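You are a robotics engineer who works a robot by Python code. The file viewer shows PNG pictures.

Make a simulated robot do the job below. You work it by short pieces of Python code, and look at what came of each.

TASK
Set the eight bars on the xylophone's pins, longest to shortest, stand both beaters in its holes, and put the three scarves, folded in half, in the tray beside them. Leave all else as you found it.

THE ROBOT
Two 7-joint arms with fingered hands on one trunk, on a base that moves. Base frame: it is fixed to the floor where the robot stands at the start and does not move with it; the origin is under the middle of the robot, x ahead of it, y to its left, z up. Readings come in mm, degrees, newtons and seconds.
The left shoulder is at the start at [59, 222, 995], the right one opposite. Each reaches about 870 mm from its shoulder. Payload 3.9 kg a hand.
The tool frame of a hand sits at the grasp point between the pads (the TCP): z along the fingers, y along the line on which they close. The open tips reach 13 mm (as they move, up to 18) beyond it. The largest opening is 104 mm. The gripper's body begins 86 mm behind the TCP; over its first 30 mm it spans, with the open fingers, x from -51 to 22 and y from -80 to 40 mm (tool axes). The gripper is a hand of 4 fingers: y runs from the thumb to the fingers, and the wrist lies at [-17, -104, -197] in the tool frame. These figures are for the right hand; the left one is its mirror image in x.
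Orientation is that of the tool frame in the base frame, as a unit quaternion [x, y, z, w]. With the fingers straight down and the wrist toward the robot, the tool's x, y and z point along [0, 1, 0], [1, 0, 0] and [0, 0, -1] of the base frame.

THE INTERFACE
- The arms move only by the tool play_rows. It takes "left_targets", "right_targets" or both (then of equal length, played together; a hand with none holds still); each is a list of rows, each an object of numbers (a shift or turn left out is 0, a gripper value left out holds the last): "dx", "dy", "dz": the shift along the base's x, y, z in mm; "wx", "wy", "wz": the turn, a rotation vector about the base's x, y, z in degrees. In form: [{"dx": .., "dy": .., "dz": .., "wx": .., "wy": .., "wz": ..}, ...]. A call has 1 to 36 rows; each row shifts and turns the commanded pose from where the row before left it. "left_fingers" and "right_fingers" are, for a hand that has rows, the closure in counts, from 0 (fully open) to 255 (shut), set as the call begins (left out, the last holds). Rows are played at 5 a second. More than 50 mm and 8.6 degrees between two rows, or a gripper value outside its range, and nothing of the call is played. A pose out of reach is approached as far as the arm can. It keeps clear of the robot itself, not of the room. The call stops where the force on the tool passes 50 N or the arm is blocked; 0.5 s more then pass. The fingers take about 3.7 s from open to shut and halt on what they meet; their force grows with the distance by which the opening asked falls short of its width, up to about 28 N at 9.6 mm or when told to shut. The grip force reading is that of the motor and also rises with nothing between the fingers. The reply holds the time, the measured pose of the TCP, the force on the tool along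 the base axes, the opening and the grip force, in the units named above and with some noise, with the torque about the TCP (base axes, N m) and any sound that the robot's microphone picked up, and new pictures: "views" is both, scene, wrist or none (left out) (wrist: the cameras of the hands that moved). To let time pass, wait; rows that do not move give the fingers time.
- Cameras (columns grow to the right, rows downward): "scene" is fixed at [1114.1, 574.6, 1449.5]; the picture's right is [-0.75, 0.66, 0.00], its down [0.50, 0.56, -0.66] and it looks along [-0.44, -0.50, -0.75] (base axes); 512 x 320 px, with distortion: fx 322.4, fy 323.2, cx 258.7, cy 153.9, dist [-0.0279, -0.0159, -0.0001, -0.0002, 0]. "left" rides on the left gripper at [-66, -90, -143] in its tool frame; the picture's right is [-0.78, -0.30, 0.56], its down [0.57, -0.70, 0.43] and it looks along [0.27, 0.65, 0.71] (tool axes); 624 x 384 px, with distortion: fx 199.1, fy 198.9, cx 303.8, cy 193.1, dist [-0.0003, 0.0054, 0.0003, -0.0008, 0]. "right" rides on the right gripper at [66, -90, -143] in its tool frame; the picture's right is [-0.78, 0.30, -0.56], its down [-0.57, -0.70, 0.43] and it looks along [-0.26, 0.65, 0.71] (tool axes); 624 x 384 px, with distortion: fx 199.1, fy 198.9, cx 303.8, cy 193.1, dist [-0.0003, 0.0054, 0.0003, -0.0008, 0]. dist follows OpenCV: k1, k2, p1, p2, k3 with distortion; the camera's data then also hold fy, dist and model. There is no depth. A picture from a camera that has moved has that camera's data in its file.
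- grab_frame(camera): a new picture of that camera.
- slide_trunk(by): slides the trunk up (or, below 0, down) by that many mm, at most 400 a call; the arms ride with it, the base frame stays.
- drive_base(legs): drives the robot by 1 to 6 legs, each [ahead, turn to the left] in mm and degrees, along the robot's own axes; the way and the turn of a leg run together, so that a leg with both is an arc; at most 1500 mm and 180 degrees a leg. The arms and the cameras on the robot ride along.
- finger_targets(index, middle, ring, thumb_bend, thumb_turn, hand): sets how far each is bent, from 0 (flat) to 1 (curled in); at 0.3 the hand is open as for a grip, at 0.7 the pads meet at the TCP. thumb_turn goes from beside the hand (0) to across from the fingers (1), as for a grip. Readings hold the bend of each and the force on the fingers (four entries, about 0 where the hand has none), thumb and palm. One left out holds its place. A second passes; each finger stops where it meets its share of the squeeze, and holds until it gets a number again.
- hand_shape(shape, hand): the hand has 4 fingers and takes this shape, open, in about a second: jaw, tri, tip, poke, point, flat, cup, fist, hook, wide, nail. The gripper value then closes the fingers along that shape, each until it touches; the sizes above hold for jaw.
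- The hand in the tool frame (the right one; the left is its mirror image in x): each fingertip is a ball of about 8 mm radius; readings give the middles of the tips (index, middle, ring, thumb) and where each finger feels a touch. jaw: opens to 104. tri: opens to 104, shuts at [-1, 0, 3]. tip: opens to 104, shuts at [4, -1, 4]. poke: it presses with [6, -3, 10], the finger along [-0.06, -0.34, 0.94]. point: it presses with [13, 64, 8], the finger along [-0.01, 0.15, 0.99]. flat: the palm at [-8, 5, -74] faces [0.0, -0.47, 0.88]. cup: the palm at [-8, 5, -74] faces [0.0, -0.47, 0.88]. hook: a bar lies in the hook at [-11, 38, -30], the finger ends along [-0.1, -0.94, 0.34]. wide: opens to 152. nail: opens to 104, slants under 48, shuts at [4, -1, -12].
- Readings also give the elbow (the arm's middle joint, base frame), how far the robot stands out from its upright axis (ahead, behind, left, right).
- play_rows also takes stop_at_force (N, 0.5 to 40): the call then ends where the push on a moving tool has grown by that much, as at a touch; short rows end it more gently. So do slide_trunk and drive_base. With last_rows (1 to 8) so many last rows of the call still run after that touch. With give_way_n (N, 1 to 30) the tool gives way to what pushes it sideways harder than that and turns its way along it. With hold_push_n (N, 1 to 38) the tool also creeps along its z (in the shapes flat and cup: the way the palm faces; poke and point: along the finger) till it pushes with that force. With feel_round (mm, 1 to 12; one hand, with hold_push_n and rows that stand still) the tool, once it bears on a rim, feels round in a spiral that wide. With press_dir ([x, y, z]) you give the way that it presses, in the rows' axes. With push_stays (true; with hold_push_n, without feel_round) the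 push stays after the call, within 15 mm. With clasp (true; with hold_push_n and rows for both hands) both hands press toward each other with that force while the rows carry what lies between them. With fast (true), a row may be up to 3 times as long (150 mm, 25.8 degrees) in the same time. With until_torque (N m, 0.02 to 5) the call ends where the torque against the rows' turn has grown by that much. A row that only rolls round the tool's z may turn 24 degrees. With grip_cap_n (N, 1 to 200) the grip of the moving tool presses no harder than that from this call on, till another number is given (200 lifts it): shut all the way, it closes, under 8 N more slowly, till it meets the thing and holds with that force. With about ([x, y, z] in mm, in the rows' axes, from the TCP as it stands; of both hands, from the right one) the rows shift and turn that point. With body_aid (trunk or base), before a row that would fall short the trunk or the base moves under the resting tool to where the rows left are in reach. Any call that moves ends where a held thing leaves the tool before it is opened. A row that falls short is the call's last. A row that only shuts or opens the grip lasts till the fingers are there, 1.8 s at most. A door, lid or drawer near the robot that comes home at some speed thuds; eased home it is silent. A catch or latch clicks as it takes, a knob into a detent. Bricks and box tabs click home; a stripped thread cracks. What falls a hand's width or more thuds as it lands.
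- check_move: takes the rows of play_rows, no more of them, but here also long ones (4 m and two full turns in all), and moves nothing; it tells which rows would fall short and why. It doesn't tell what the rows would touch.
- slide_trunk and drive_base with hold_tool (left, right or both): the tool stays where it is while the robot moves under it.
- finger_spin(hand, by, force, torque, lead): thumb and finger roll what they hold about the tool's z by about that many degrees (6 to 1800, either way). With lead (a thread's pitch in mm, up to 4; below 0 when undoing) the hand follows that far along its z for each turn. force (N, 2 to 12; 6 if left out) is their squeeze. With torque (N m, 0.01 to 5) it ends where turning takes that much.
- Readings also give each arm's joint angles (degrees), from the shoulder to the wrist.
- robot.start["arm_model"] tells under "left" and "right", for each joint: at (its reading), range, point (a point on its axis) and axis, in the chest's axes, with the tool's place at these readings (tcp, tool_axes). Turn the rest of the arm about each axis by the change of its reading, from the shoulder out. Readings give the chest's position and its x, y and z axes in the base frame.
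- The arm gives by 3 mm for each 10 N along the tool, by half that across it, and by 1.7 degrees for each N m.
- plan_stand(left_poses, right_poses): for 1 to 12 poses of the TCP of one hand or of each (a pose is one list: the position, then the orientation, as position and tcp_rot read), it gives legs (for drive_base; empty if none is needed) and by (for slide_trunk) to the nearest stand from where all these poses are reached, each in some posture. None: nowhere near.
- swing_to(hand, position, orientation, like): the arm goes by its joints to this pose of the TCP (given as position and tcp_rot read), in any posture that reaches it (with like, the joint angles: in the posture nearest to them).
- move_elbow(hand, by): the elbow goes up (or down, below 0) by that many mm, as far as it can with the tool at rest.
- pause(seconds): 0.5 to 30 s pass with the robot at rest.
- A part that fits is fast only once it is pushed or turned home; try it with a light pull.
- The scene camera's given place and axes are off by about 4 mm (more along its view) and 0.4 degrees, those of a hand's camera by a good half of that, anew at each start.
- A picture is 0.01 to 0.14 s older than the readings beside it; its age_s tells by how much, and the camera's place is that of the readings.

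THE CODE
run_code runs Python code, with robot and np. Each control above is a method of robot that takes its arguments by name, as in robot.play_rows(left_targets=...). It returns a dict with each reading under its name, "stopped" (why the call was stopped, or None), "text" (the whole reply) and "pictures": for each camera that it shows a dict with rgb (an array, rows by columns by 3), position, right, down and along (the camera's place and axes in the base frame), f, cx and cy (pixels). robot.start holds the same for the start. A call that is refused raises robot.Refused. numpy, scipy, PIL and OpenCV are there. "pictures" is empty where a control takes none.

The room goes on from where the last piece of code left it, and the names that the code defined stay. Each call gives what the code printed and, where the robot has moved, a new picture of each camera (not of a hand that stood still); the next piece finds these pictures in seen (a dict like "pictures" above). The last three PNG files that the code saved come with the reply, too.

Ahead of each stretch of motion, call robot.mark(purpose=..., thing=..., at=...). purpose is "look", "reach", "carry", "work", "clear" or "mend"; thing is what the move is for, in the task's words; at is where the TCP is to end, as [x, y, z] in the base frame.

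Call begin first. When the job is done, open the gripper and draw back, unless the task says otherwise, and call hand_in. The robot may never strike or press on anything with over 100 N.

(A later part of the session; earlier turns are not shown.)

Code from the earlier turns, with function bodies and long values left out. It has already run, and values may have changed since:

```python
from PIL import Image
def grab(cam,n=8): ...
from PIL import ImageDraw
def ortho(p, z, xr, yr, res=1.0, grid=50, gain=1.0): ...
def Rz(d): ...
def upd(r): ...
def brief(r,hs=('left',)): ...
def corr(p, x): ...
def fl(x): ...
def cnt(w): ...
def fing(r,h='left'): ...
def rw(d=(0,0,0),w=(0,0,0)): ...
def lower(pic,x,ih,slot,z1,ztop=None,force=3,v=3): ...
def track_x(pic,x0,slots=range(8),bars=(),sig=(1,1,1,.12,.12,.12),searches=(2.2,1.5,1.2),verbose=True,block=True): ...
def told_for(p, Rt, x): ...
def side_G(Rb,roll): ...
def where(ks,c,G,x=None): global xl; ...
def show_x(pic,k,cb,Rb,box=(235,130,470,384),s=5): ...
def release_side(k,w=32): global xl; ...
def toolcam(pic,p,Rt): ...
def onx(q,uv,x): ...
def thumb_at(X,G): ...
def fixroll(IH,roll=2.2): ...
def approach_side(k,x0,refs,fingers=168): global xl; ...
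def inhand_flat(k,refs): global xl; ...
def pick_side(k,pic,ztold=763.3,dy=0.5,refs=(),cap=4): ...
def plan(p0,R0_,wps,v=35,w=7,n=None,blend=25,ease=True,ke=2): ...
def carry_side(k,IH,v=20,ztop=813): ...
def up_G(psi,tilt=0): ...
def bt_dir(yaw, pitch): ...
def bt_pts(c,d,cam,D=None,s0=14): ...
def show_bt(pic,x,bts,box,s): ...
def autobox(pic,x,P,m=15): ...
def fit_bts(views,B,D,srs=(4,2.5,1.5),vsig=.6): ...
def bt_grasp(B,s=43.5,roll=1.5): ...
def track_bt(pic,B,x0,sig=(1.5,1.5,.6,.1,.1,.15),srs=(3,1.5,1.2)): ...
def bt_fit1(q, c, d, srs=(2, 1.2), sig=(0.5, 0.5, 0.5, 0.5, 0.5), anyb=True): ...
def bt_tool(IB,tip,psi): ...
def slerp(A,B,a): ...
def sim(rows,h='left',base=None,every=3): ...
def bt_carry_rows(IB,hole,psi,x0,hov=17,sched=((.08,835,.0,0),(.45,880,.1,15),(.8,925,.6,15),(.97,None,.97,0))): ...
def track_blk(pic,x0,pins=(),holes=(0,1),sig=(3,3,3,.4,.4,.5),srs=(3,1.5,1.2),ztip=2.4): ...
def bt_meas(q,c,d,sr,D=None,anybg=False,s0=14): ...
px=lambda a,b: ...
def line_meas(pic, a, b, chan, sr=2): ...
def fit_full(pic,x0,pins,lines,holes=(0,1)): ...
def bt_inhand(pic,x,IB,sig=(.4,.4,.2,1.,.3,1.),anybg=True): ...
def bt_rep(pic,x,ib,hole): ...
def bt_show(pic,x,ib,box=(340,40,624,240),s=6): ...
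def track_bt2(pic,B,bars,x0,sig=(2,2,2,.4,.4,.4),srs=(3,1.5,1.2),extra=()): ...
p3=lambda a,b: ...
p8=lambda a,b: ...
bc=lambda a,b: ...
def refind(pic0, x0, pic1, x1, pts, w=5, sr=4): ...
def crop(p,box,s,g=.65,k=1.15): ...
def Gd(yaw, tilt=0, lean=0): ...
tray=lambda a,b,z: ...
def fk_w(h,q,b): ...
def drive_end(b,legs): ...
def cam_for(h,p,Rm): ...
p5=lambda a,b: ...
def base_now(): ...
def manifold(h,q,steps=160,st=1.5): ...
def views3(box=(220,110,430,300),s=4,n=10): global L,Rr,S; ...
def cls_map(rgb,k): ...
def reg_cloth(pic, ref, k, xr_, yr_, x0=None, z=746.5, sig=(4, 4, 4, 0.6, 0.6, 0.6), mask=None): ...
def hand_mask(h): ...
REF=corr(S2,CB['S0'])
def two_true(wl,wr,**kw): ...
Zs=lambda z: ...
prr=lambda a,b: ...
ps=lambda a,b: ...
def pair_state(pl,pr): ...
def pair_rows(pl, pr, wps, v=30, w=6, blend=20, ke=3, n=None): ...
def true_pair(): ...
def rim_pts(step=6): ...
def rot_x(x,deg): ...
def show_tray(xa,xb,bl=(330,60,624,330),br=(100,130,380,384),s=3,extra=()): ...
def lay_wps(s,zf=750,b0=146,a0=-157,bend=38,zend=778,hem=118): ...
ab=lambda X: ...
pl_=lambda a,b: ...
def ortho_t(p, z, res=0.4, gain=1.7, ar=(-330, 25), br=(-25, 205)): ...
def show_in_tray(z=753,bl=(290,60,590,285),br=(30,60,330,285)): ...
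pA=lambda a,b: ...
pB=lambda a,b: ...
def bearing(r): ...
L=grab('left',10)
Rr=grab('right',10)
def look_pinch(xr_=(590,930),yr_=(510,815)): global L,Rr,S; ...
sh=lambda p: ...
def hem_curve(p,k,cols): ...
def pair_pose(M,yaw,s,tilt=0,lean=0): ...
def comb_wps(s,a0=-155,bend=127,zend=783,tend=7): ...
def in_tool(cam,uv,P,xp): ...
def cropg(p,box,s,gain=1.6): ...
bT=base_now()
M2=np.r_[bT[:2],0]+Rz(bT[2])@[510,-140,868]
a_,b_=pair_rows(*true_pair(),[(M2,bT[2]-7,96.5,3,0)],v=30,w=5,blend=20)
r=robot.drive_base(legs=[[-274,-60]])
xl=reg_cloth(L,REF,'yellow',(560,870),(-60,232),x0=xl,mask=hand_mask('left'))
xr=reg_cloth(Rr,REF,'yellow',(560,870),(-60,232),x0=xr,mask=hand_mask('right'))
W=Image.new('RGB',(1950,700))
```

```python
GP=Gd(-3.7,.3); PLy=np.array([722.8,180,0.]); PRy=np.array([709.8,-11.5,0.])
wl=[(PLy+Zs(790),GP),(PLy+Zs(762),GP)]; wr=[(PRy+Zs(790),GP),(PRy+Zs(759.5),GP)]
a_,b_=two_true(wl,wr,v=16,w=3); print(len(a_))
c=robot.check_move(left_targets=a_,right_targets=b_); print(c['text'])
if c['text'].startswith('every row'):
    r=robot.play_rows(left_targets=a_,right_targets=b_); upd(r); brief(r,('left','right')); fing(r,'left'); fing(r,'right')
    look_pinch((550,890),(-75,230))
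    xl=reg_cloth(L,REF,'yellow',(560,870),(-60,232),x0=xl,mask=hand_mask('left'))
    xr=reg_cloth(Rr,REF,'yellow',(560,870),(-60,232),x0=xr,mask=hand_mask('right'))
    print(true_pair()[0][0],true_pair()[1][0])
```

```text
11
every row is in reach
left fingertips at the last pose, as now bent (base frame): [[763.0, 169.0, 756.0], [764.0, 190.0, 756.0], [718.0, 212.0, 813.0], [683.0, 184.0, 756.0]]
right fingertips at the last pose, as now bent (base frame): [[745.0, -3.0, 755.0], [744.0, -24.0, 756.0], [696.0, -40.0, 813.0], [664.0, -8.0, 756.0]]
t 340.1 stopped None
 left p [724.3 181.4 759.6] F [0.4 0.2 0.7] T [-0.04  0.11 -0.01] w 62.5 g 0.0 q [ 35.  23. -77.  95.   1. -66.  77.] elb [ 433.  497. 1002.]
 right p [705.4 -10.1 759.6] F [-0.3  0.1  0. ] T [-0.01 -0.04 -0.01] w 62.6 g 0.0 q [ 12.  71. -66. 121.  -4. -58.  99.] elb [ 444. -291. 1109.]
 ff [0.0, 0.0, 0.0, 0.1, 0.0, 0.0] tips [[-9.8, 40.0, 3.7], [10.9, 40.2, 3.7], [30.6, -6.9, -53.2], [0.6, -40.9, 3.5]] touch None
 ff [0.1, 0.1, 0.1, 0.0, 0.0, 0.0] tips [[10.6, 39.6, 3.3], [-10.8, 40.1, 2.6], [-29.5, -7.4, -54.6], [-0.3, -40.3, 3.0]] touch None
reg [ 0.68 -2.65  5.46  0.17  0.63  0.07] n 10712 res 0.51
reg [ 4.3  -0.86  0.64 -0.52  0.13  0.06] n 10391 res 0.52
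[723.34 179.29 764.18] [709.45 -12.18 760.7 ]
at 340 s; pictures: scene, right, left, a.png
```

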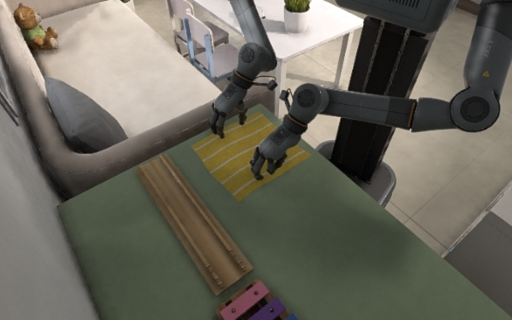

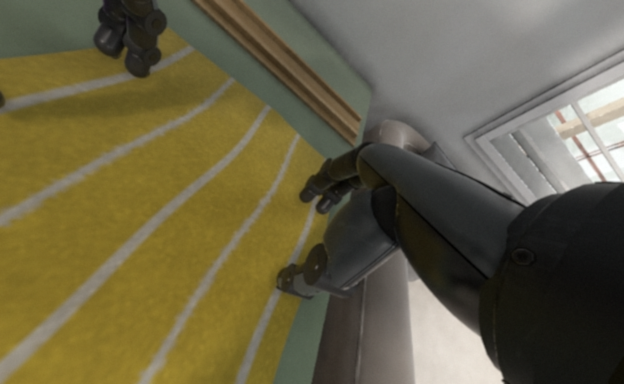

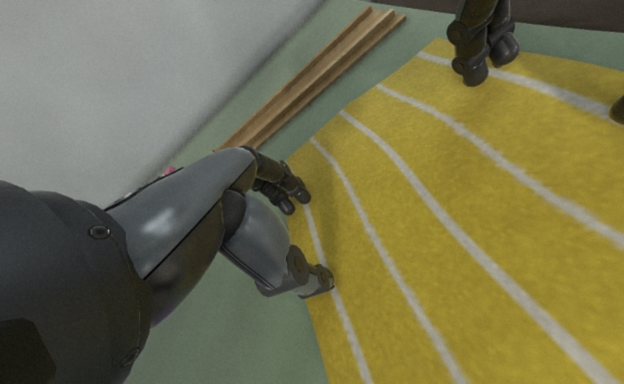

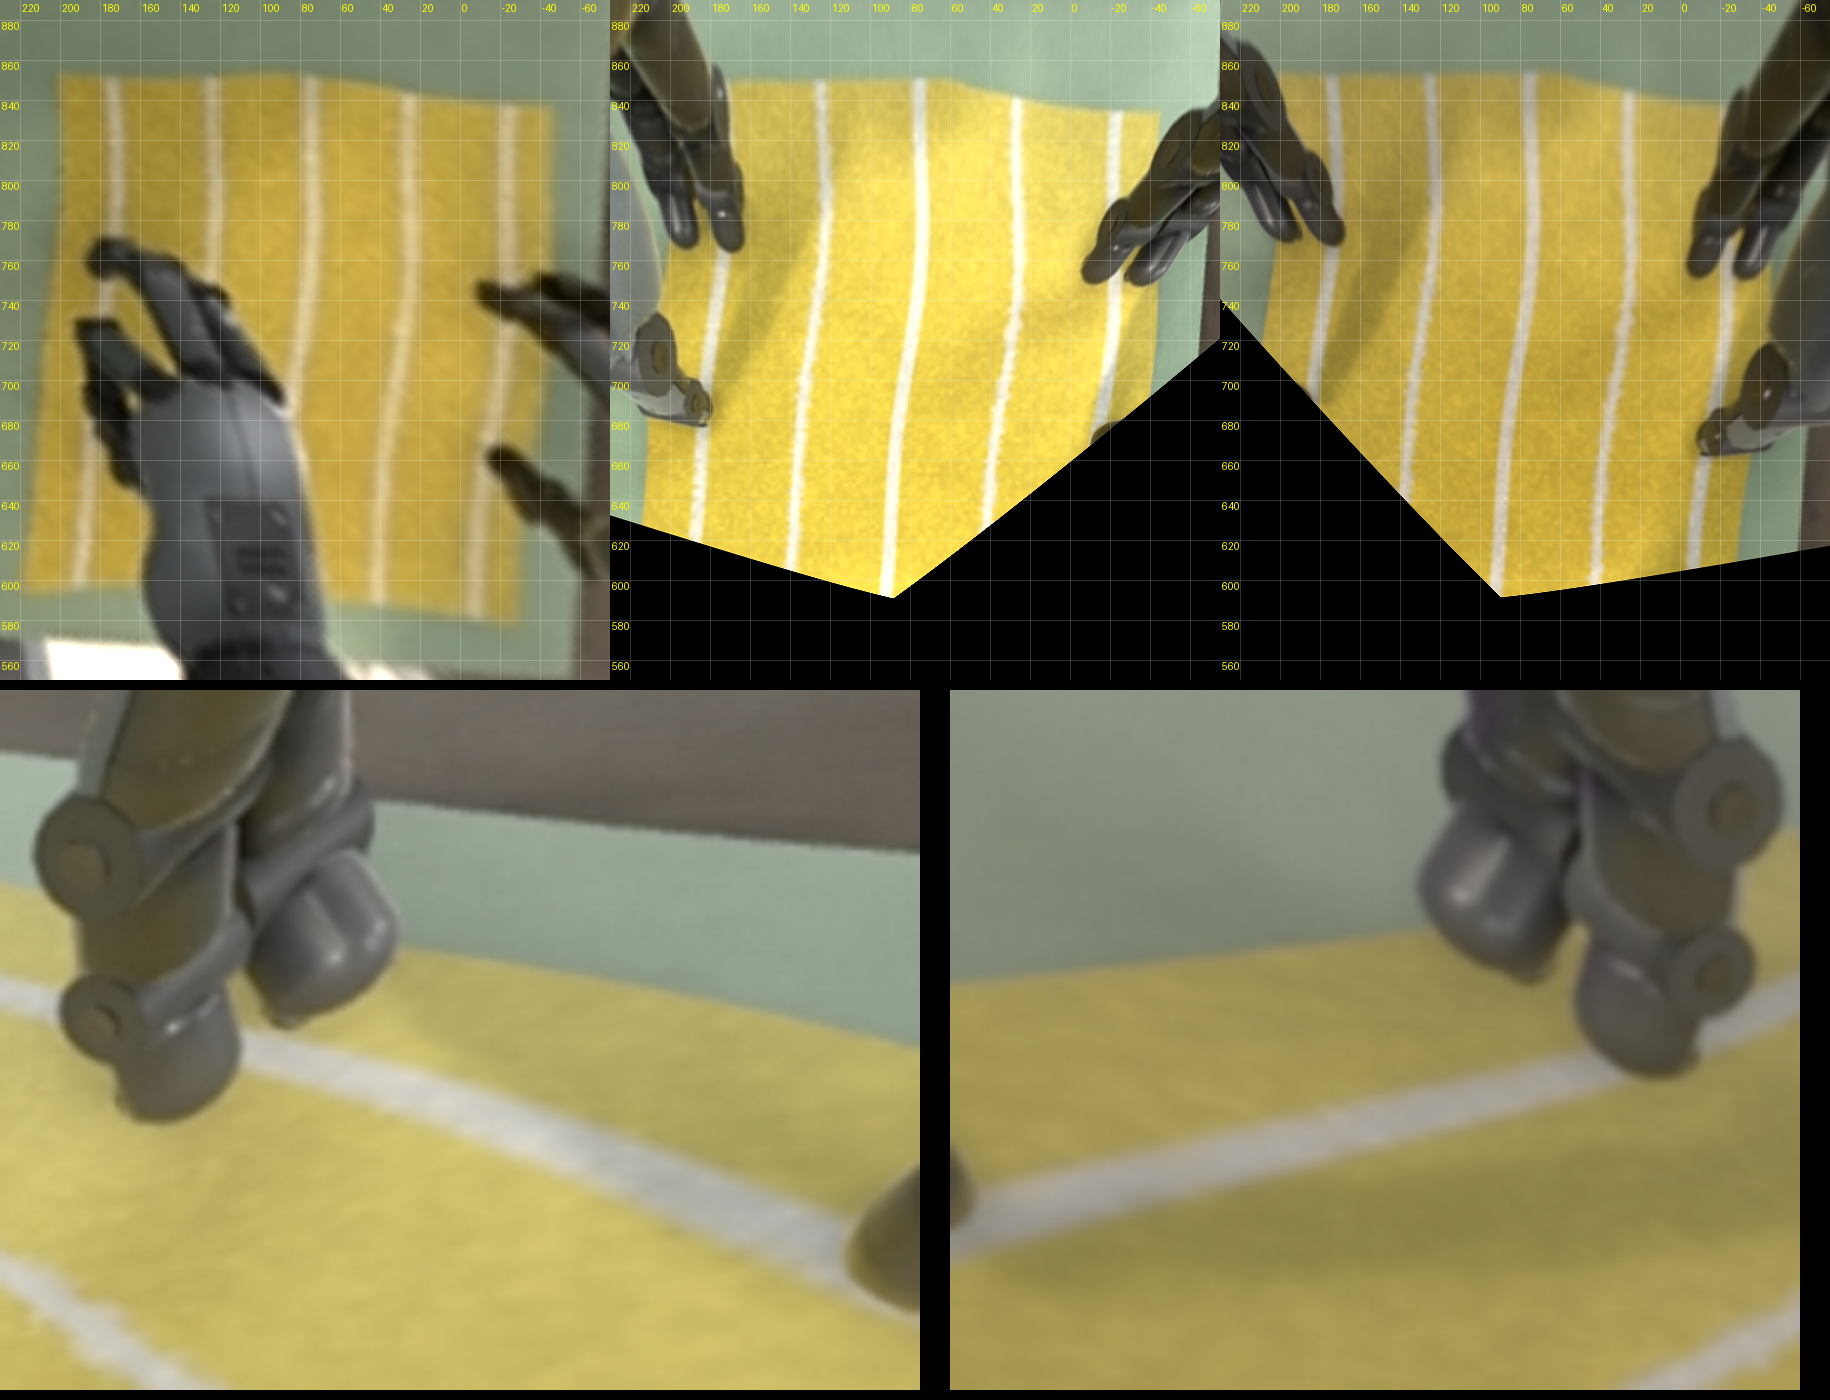

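```python
F0={h:(np.array(r[h+'_ft_force']),np.array(r[h+'_torque'])) for h in ('left','right')}
robot.mark(purpose='work',thing='yellow scarf',at=[716,84,758])
z_=[rw((0,0,0),(0,0,0))]*7
r=robot.play_rows(left_targets=z_,right_targets=z_,hold_push_n=6); upd(r); brief(r,('left','right')); fing(r,'left'); fing(r,'right'); bearing(r); print(true_pair()[0][0],true_pair()[1][0])
```

```text
t 342.0 stopped None
 left p [723.3 181.3 753.5] F [0.7 1.2 7.4] T [ 0.02  0.34 -0.05] w 66.3 g 0.1 q [ 35.  23. -78.  94.   1. -66.  77.] elb [ 432.  495. 1000.]
 right p [705.6 -10.1 753.3] F [-0.2 -1.4  7.9] T [0.01 0.13 0.03] w 66.3 g 0.1 q [ 12.  70. -66. 119.  -4. -57.  99.] elb [ 444. -289. 1105.]
 ff [0.1, 0.1, 0.0, 0.0, 0.0, 0.0] tips [[-9.8, 40.0, 3.7], [10.9, 40.2, 3.7], [30.6, -6.9, -53.2], [0.6, -40.9, 3.5]] touch None
 ff [0.1, 0.0, 0.0, 0.0, 0.1, 0.0] tips [[10.6, 39.6, 3.3], [-11.8, 40.8, 3.7], [-29.5, -7.4, -54.6], [-0.9, -41.3, 2.6]] touch None
left push 6.7 bears at tool y -35
right push 7.9 bears at tool y -22
[722.27 179.21 758.09] [709.63 -12.24 754.4 ]
at 342 s; pictures: scene, right, left
```

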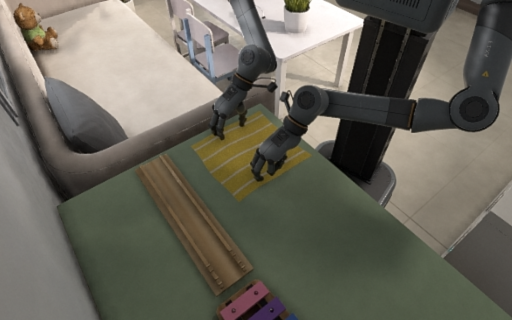

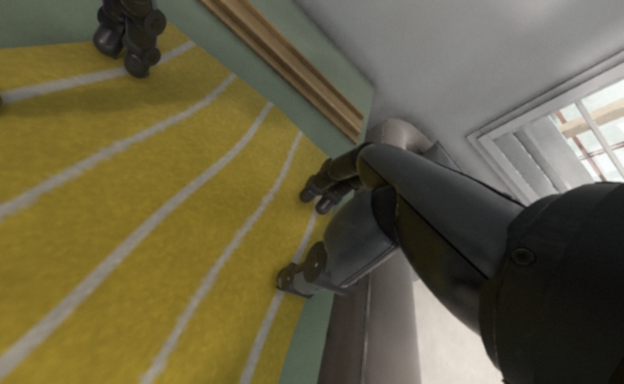

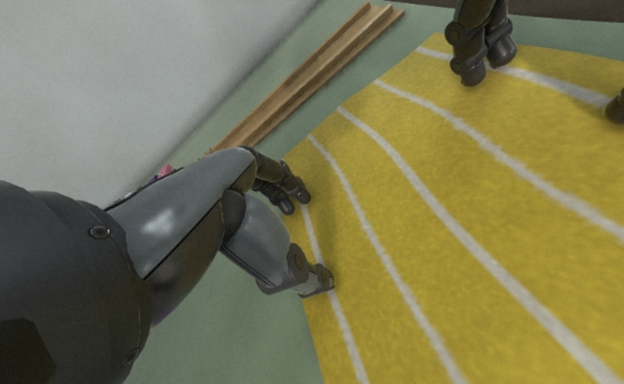

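```python
z0=rw((0,0,0),(0,0,0))
r=robot.play_rows(left_targets=[rw((0,0,0),.25*GP[:,0])]*2+[z0]*2,right_targets=[rw((0,0,0),.12*GP[:,0])]*2+[z0]*2,hold_push_n=6); upd(r); brief(r,('left','right')); fing(r,'left'); fing(r,'right'); bearing(r); print(true_pair()[0][0],true_pair()[1][0])
```

```text
t 343.3 stopped None
 left p [724.1 180.9 753.7] F [1.2 0.2 5.3] T [ 0.03  0.1  -0.02] w 54.1 g 1.3 q [ 35.  23. -77.  94.   2. -66.  76.] elb [ 433.  495. 1001.]
 right p [705.6 -10.3 752.9] F [-0.8 -1.1  6.2] T [-0.05  0.01  0.01] w 64.4 g 0.0 q [ 12.  70. -66. 119.  -4. -57.  99.] elb [ 443. -289. 1105.]
 ff [0.0, 0.0, 0.0, 0.1, 0.0, 0.1] tips [[-9.9, 32.3, 4.4], [10.9, 35.0, 4.4], [29.6, -6.2, -58.4], [0.1, -35.2, 3.9]] touch None
 ff [0.0, 0.0, 0.0, 0.0, 0.0, 0.1] tips [[10.6, 39.6, 3.3], [-11.8, 40.8, 3.7], [-29.5, -7.4, -54.6], [1.3, -41.0, 3.1]] touch None
left push 4.6 bears at tool y 1
right push 6.2 bears at tool y -8
[723.07 178.81 758.28] [709.63 -12.44 754.  ]
at 343 s; pictures: scene, left
```

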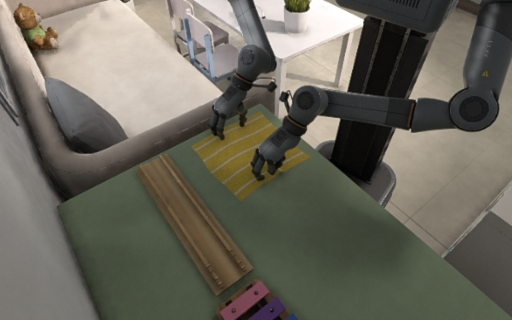

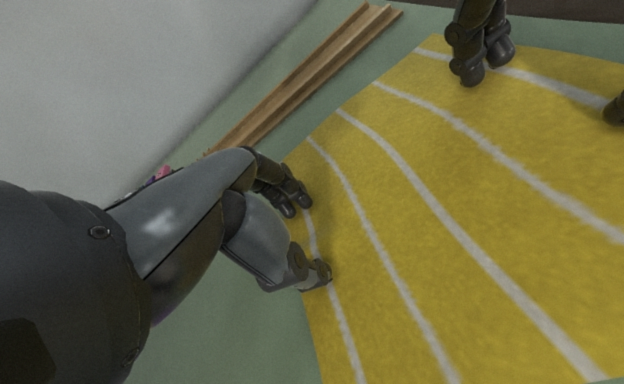

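```python
rows=[rw((0,0,0),.025*GP[:,0])]*13
r=robot.play_rows(left_targets=rows,right_targets=rows,left_fingers=255,right_fingers=255,hold_push_n=6,grip_cap_n=12); upd(r); brief(r,('left','right')); fing(r,'left'); fing(r,'right'); bearing(r); print(true_pair()[0][0],true_pair()[1][0])
look_pinch((550,890),(-75,230))
```

```text
t 349.4 stopped None
 left p [724.  181.  754.3] F [ 0.4 -0.3  6.5] T [0.   0.06 0.01] w 3.3 g 11.8 q [ 35.  23. -77.  94.   2. -66.  76.] elb [ 433.  495. 1000.]
 right p [705.8  -8.7 753.3] F [0.4 1.1 5.7] T [-0.03  0.04  0.01] w 0.0 g 11.8 q [ 12.  70. -66. 119.  -4. -57.  99.] elb [ 443. -289. 1105.]
 ff [0.0, 0.0, 0.1, 0.1, 0.0, 0.0] tips [[-7.3, 8.0, 3.0], [11.2, 7.3, 3.5], [30.1, -5.4, -63.7], [-0.5, -5.5, 1.5]] touch None
 ff [0.0, 0.0, 0.0, 0.1, 0.0, 0.1] tips [[7.3, -0.7, 3.2], [-12.1, -1.1, 2.7], [-30.7, -4.6, -65.4], [-0.2, -16.8, 2.3]] touch None
left push 5.8 bears at tool y 8
right push 5.7 bears at tool y -14
[722.98 178.91 758.88] [709.83 -10.84 754.38]
at 349 s; pictures: scene, right, left, a.png
```

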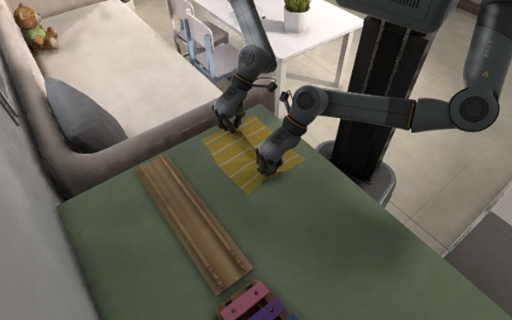

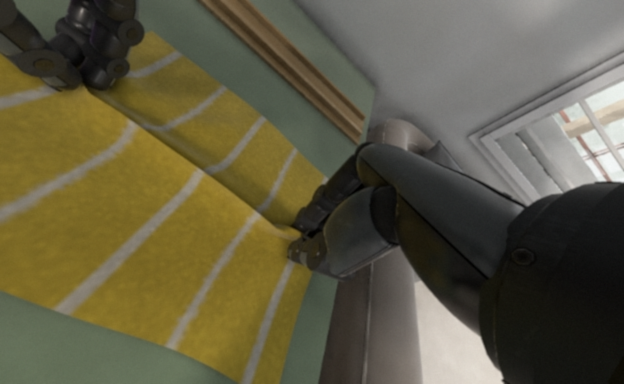

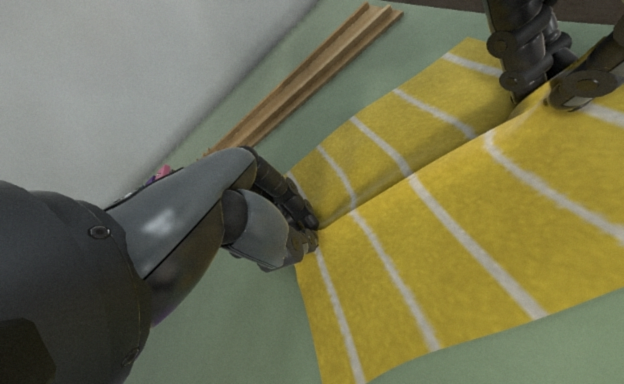

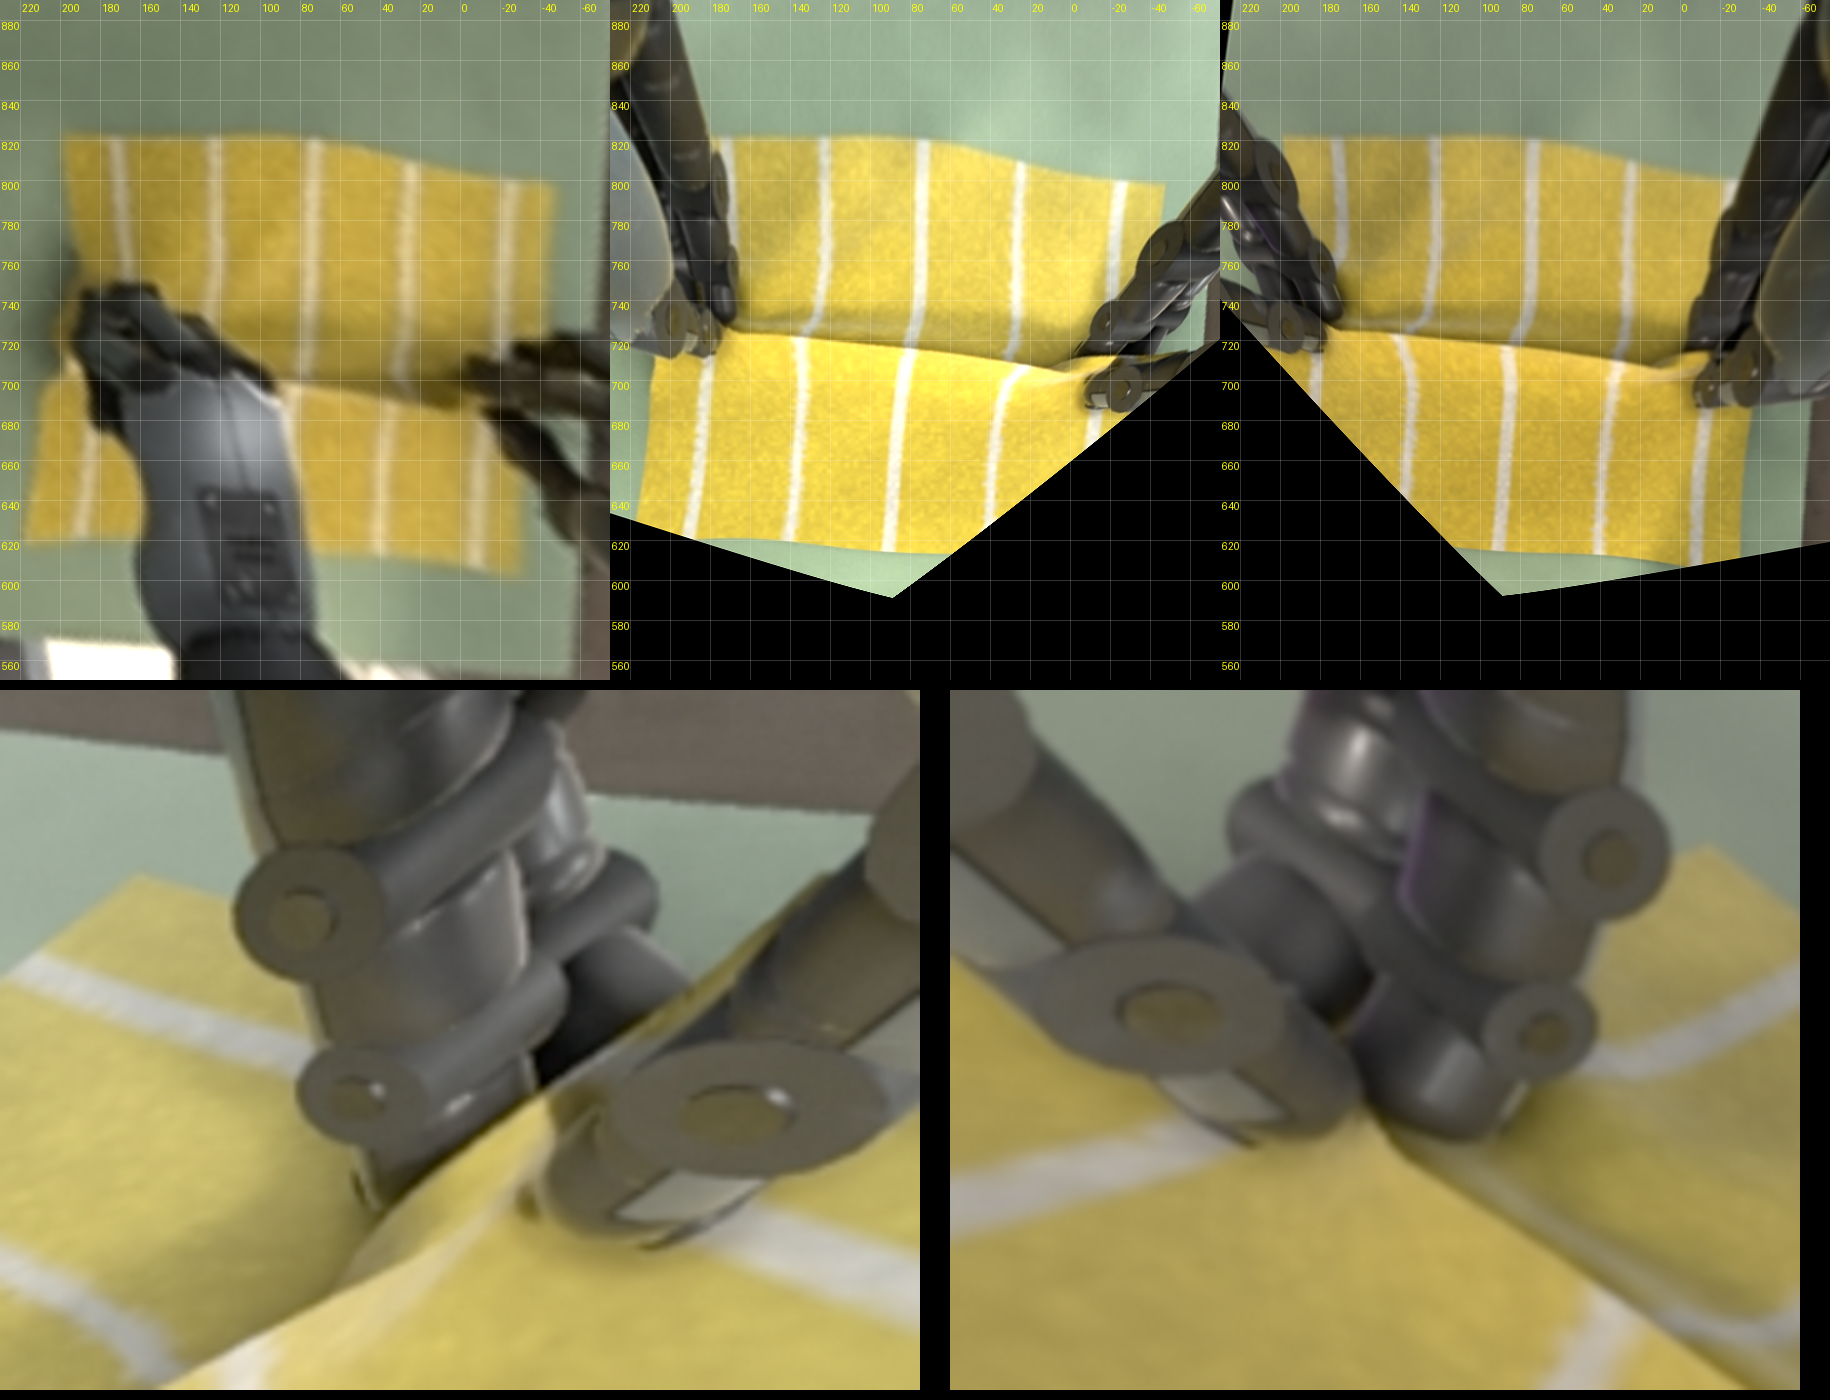

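```python
L=grab('left',25); Rr=grab('right',25); S=grab('scene',25)
W=Image.new('RGB',(1900,1750)); W.paste(cropg(L,(265,180,385,280),8,1.8),(0,0)); W.paste(cropg(Rr,(20,30,140,130),8,2.2),(940,0))
W.paste(cropg(S,(195,105,315,200),8,1.5),(0,820)); W.paste(cropg(Rr,(230,175,350,275),8,2.2),(940,820)); W.save('a.png')
```

```text
at 349 s; pictures: a.png
```

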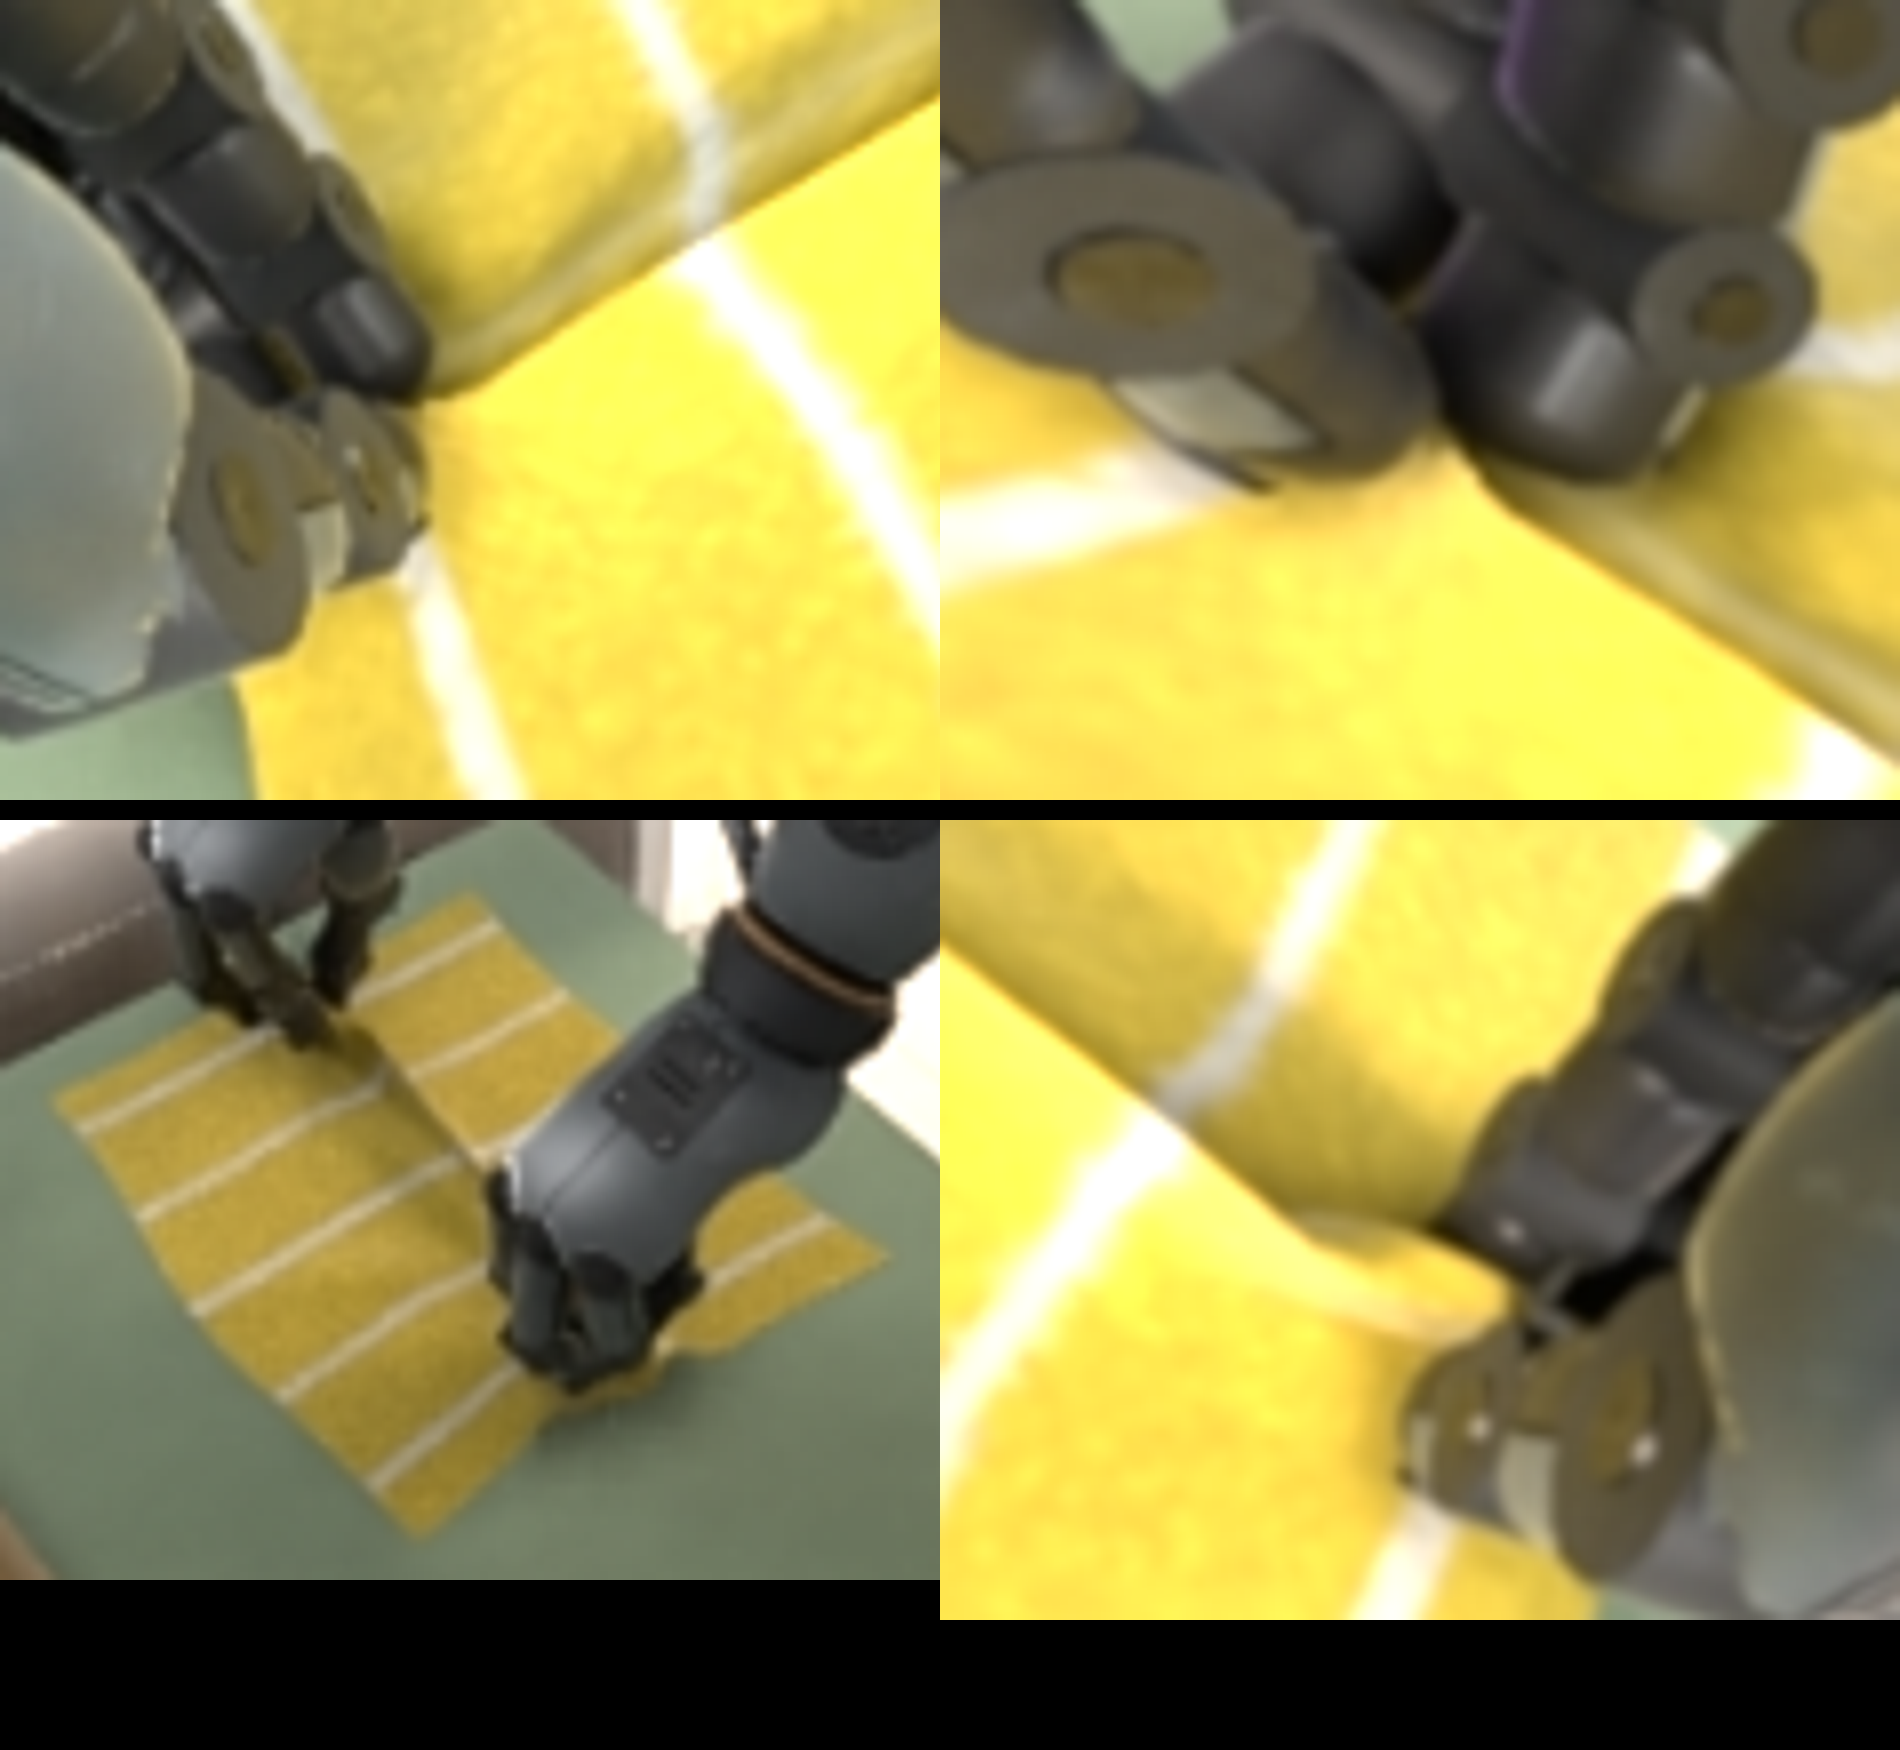

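```python
names=[k for k,v in globals().items() if isinstance(v,dict) and 'rgb' in v]
print(names)
sel=[k for k in ('LP0','RP0','LP1','RP1','LC','RC','pA','pB','REFO','pe','P_') if k in names]; print(sel)
W=Image.new('RGB',(1872,384*4))
for i,k in enumerate(sel):
    im=Image.fromarray(np.clip(np.asarray(globals()[k]['rgb'],float)*1.5,0,255).astype(np.uint8)); ImageDraw.Draw(im).text((5,5),k,fill='red'); W.paste(im,(624*(i%3),384*(i//3)))
W.save('a.png')
```

```text
['p', 'L0', 'R0', 'L1', 'R1', 'L2', 'R2', 'S2', 'L3', 'R3', 'S3', 'L4', 'R4', 'pic', 'L', 'L5', 'L6', 'R6', 'L7', 'R7', 'S7', 'qL', 'qR', 'qS', 'L8', 'L9', 'R9', 'L10', 'R10', 'L11', 'L12', 'L13', 'L14', 'L15', 'L16', 'R16', 'L17', 'L18', 'R18', 'L19', 'L20', 'L21', 'R21', 'S21', 'L22', 'L23', 'L24', 'L25', 'L26', 'L27', 'R27', 'S27', 'L28', 'L29', 'L30', 'L31', 'R31', 'S31', 'qT', 'L32', 'L33', 'S33', 'R33', 'S34', 'R34', 'L35', 'R35', 'L36', 'L37', 'L38', 'R38', 'S38', 'L39', 'L40', 'L41', 'L42', 'L43', 'L44', 'R44', 'S44', 'L45', 'L46', 'L47', 'S47', 'L48', 'L49', 'L50', 'L51', 'LB1', 'LH1', 'LH2', 'LH3', 'LH4', 'LH5', 'q14', 'qa', 'q4', 'Rr', 'LT', 'LS', 'RT1', 'LT1', 'ql', 'qr', 'RT2', 'LT2', 'S', 'LP0', 'RP0', 'REF', 'LP1', 'RP1', 'LC', 'RC', 'REFO', 'Lc', 'Rc', 'LO', 'RO']
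['LP0', 'RP0', 'LP1', 'RP1', 'LC', 'RC', 'REFO']
at 349 s; pictures: a.png
```

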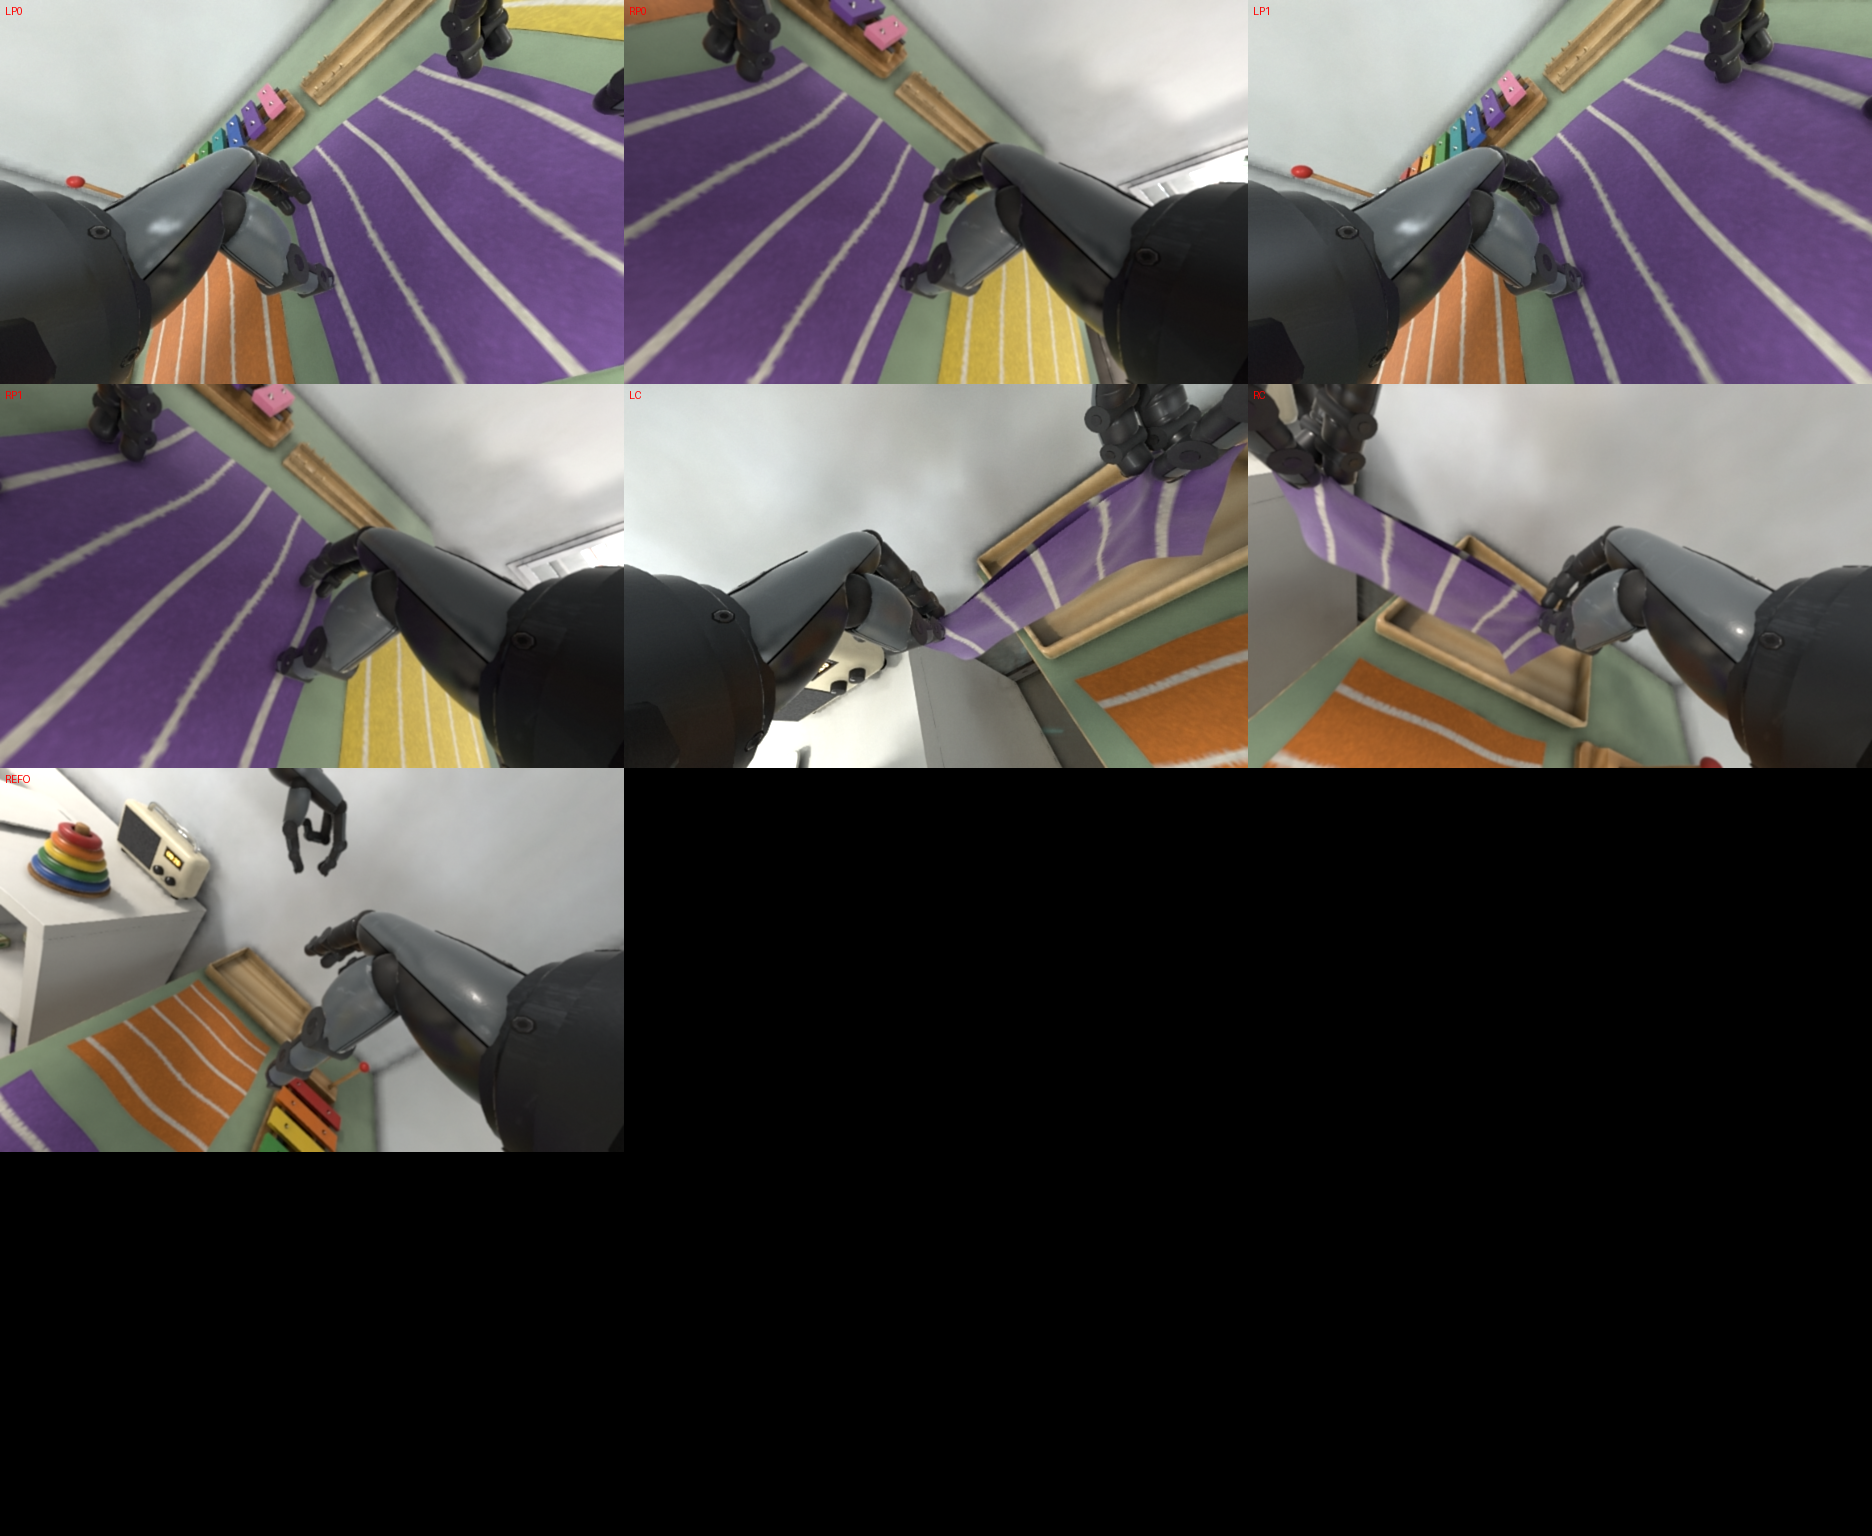

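```python
robot.mark(purpose='mend',thing='yellow scarf',at=[716,84,758])
r=robot.play_rows(left_targets=[z0]*12,right_targets=[z0]*12,left_fingers=cnt(66),right_fingers=cnt(66),hold_push_n=6); upd(r); brief(r,('left','right')); fing(r,'left'); fing(r,'right'); bearing(r); print(true_pair()[0][0],true_pair()[1][0])
look_pinch((550,890),(-75,230))
```

```text
t 354.1 stopped None
 left p [724.2 181.  753.4] F [ 1.7 -0.3  4.9] T [0.02 0.09 0.  ] w 44.6 g 0.4 q [ 35.  23. -77.  94.   2. -66.  76.] elb [ 433.  495. 1000.]
 right p [706.   -9.5 753.1] F [ 1.1 -0.3  6.1] T [-0.02  0.04 -0.03] w 54.6 g 0.5 q [ 12.  70. -66. 120.  -3. -57.  98.] elb [ 444. -289. 1105.]
 ff [0.0, 0.1, 0.0, 0.0, 1.2, 0.0] tips [[-9.6, 31.4, 4.1], [11.0, 33.0, 3.6], [30.6, -6.8, -54.5], [-0.3, -27.5, 3.0]] touch [None, None, None, [-4.0, -30.0, 12.5]]
 ff [0.0, 0.0, 0.1, 0.0, 0.0, 0.0] tips [[9.6, 34.5, 4.1], [-11.1, 38.4, 3.9], [-29.8, -7.5, -56.1], [-0.1, -33.9, 3.2]] touch None
left push 4.2 bears at tool y 4
right push 6.1 bears at tool y -13
[723.22 178.9  757.99] [710.05 -11.59 754.2 ]
at 354 s; pictures: scene, right, left, a.png
```

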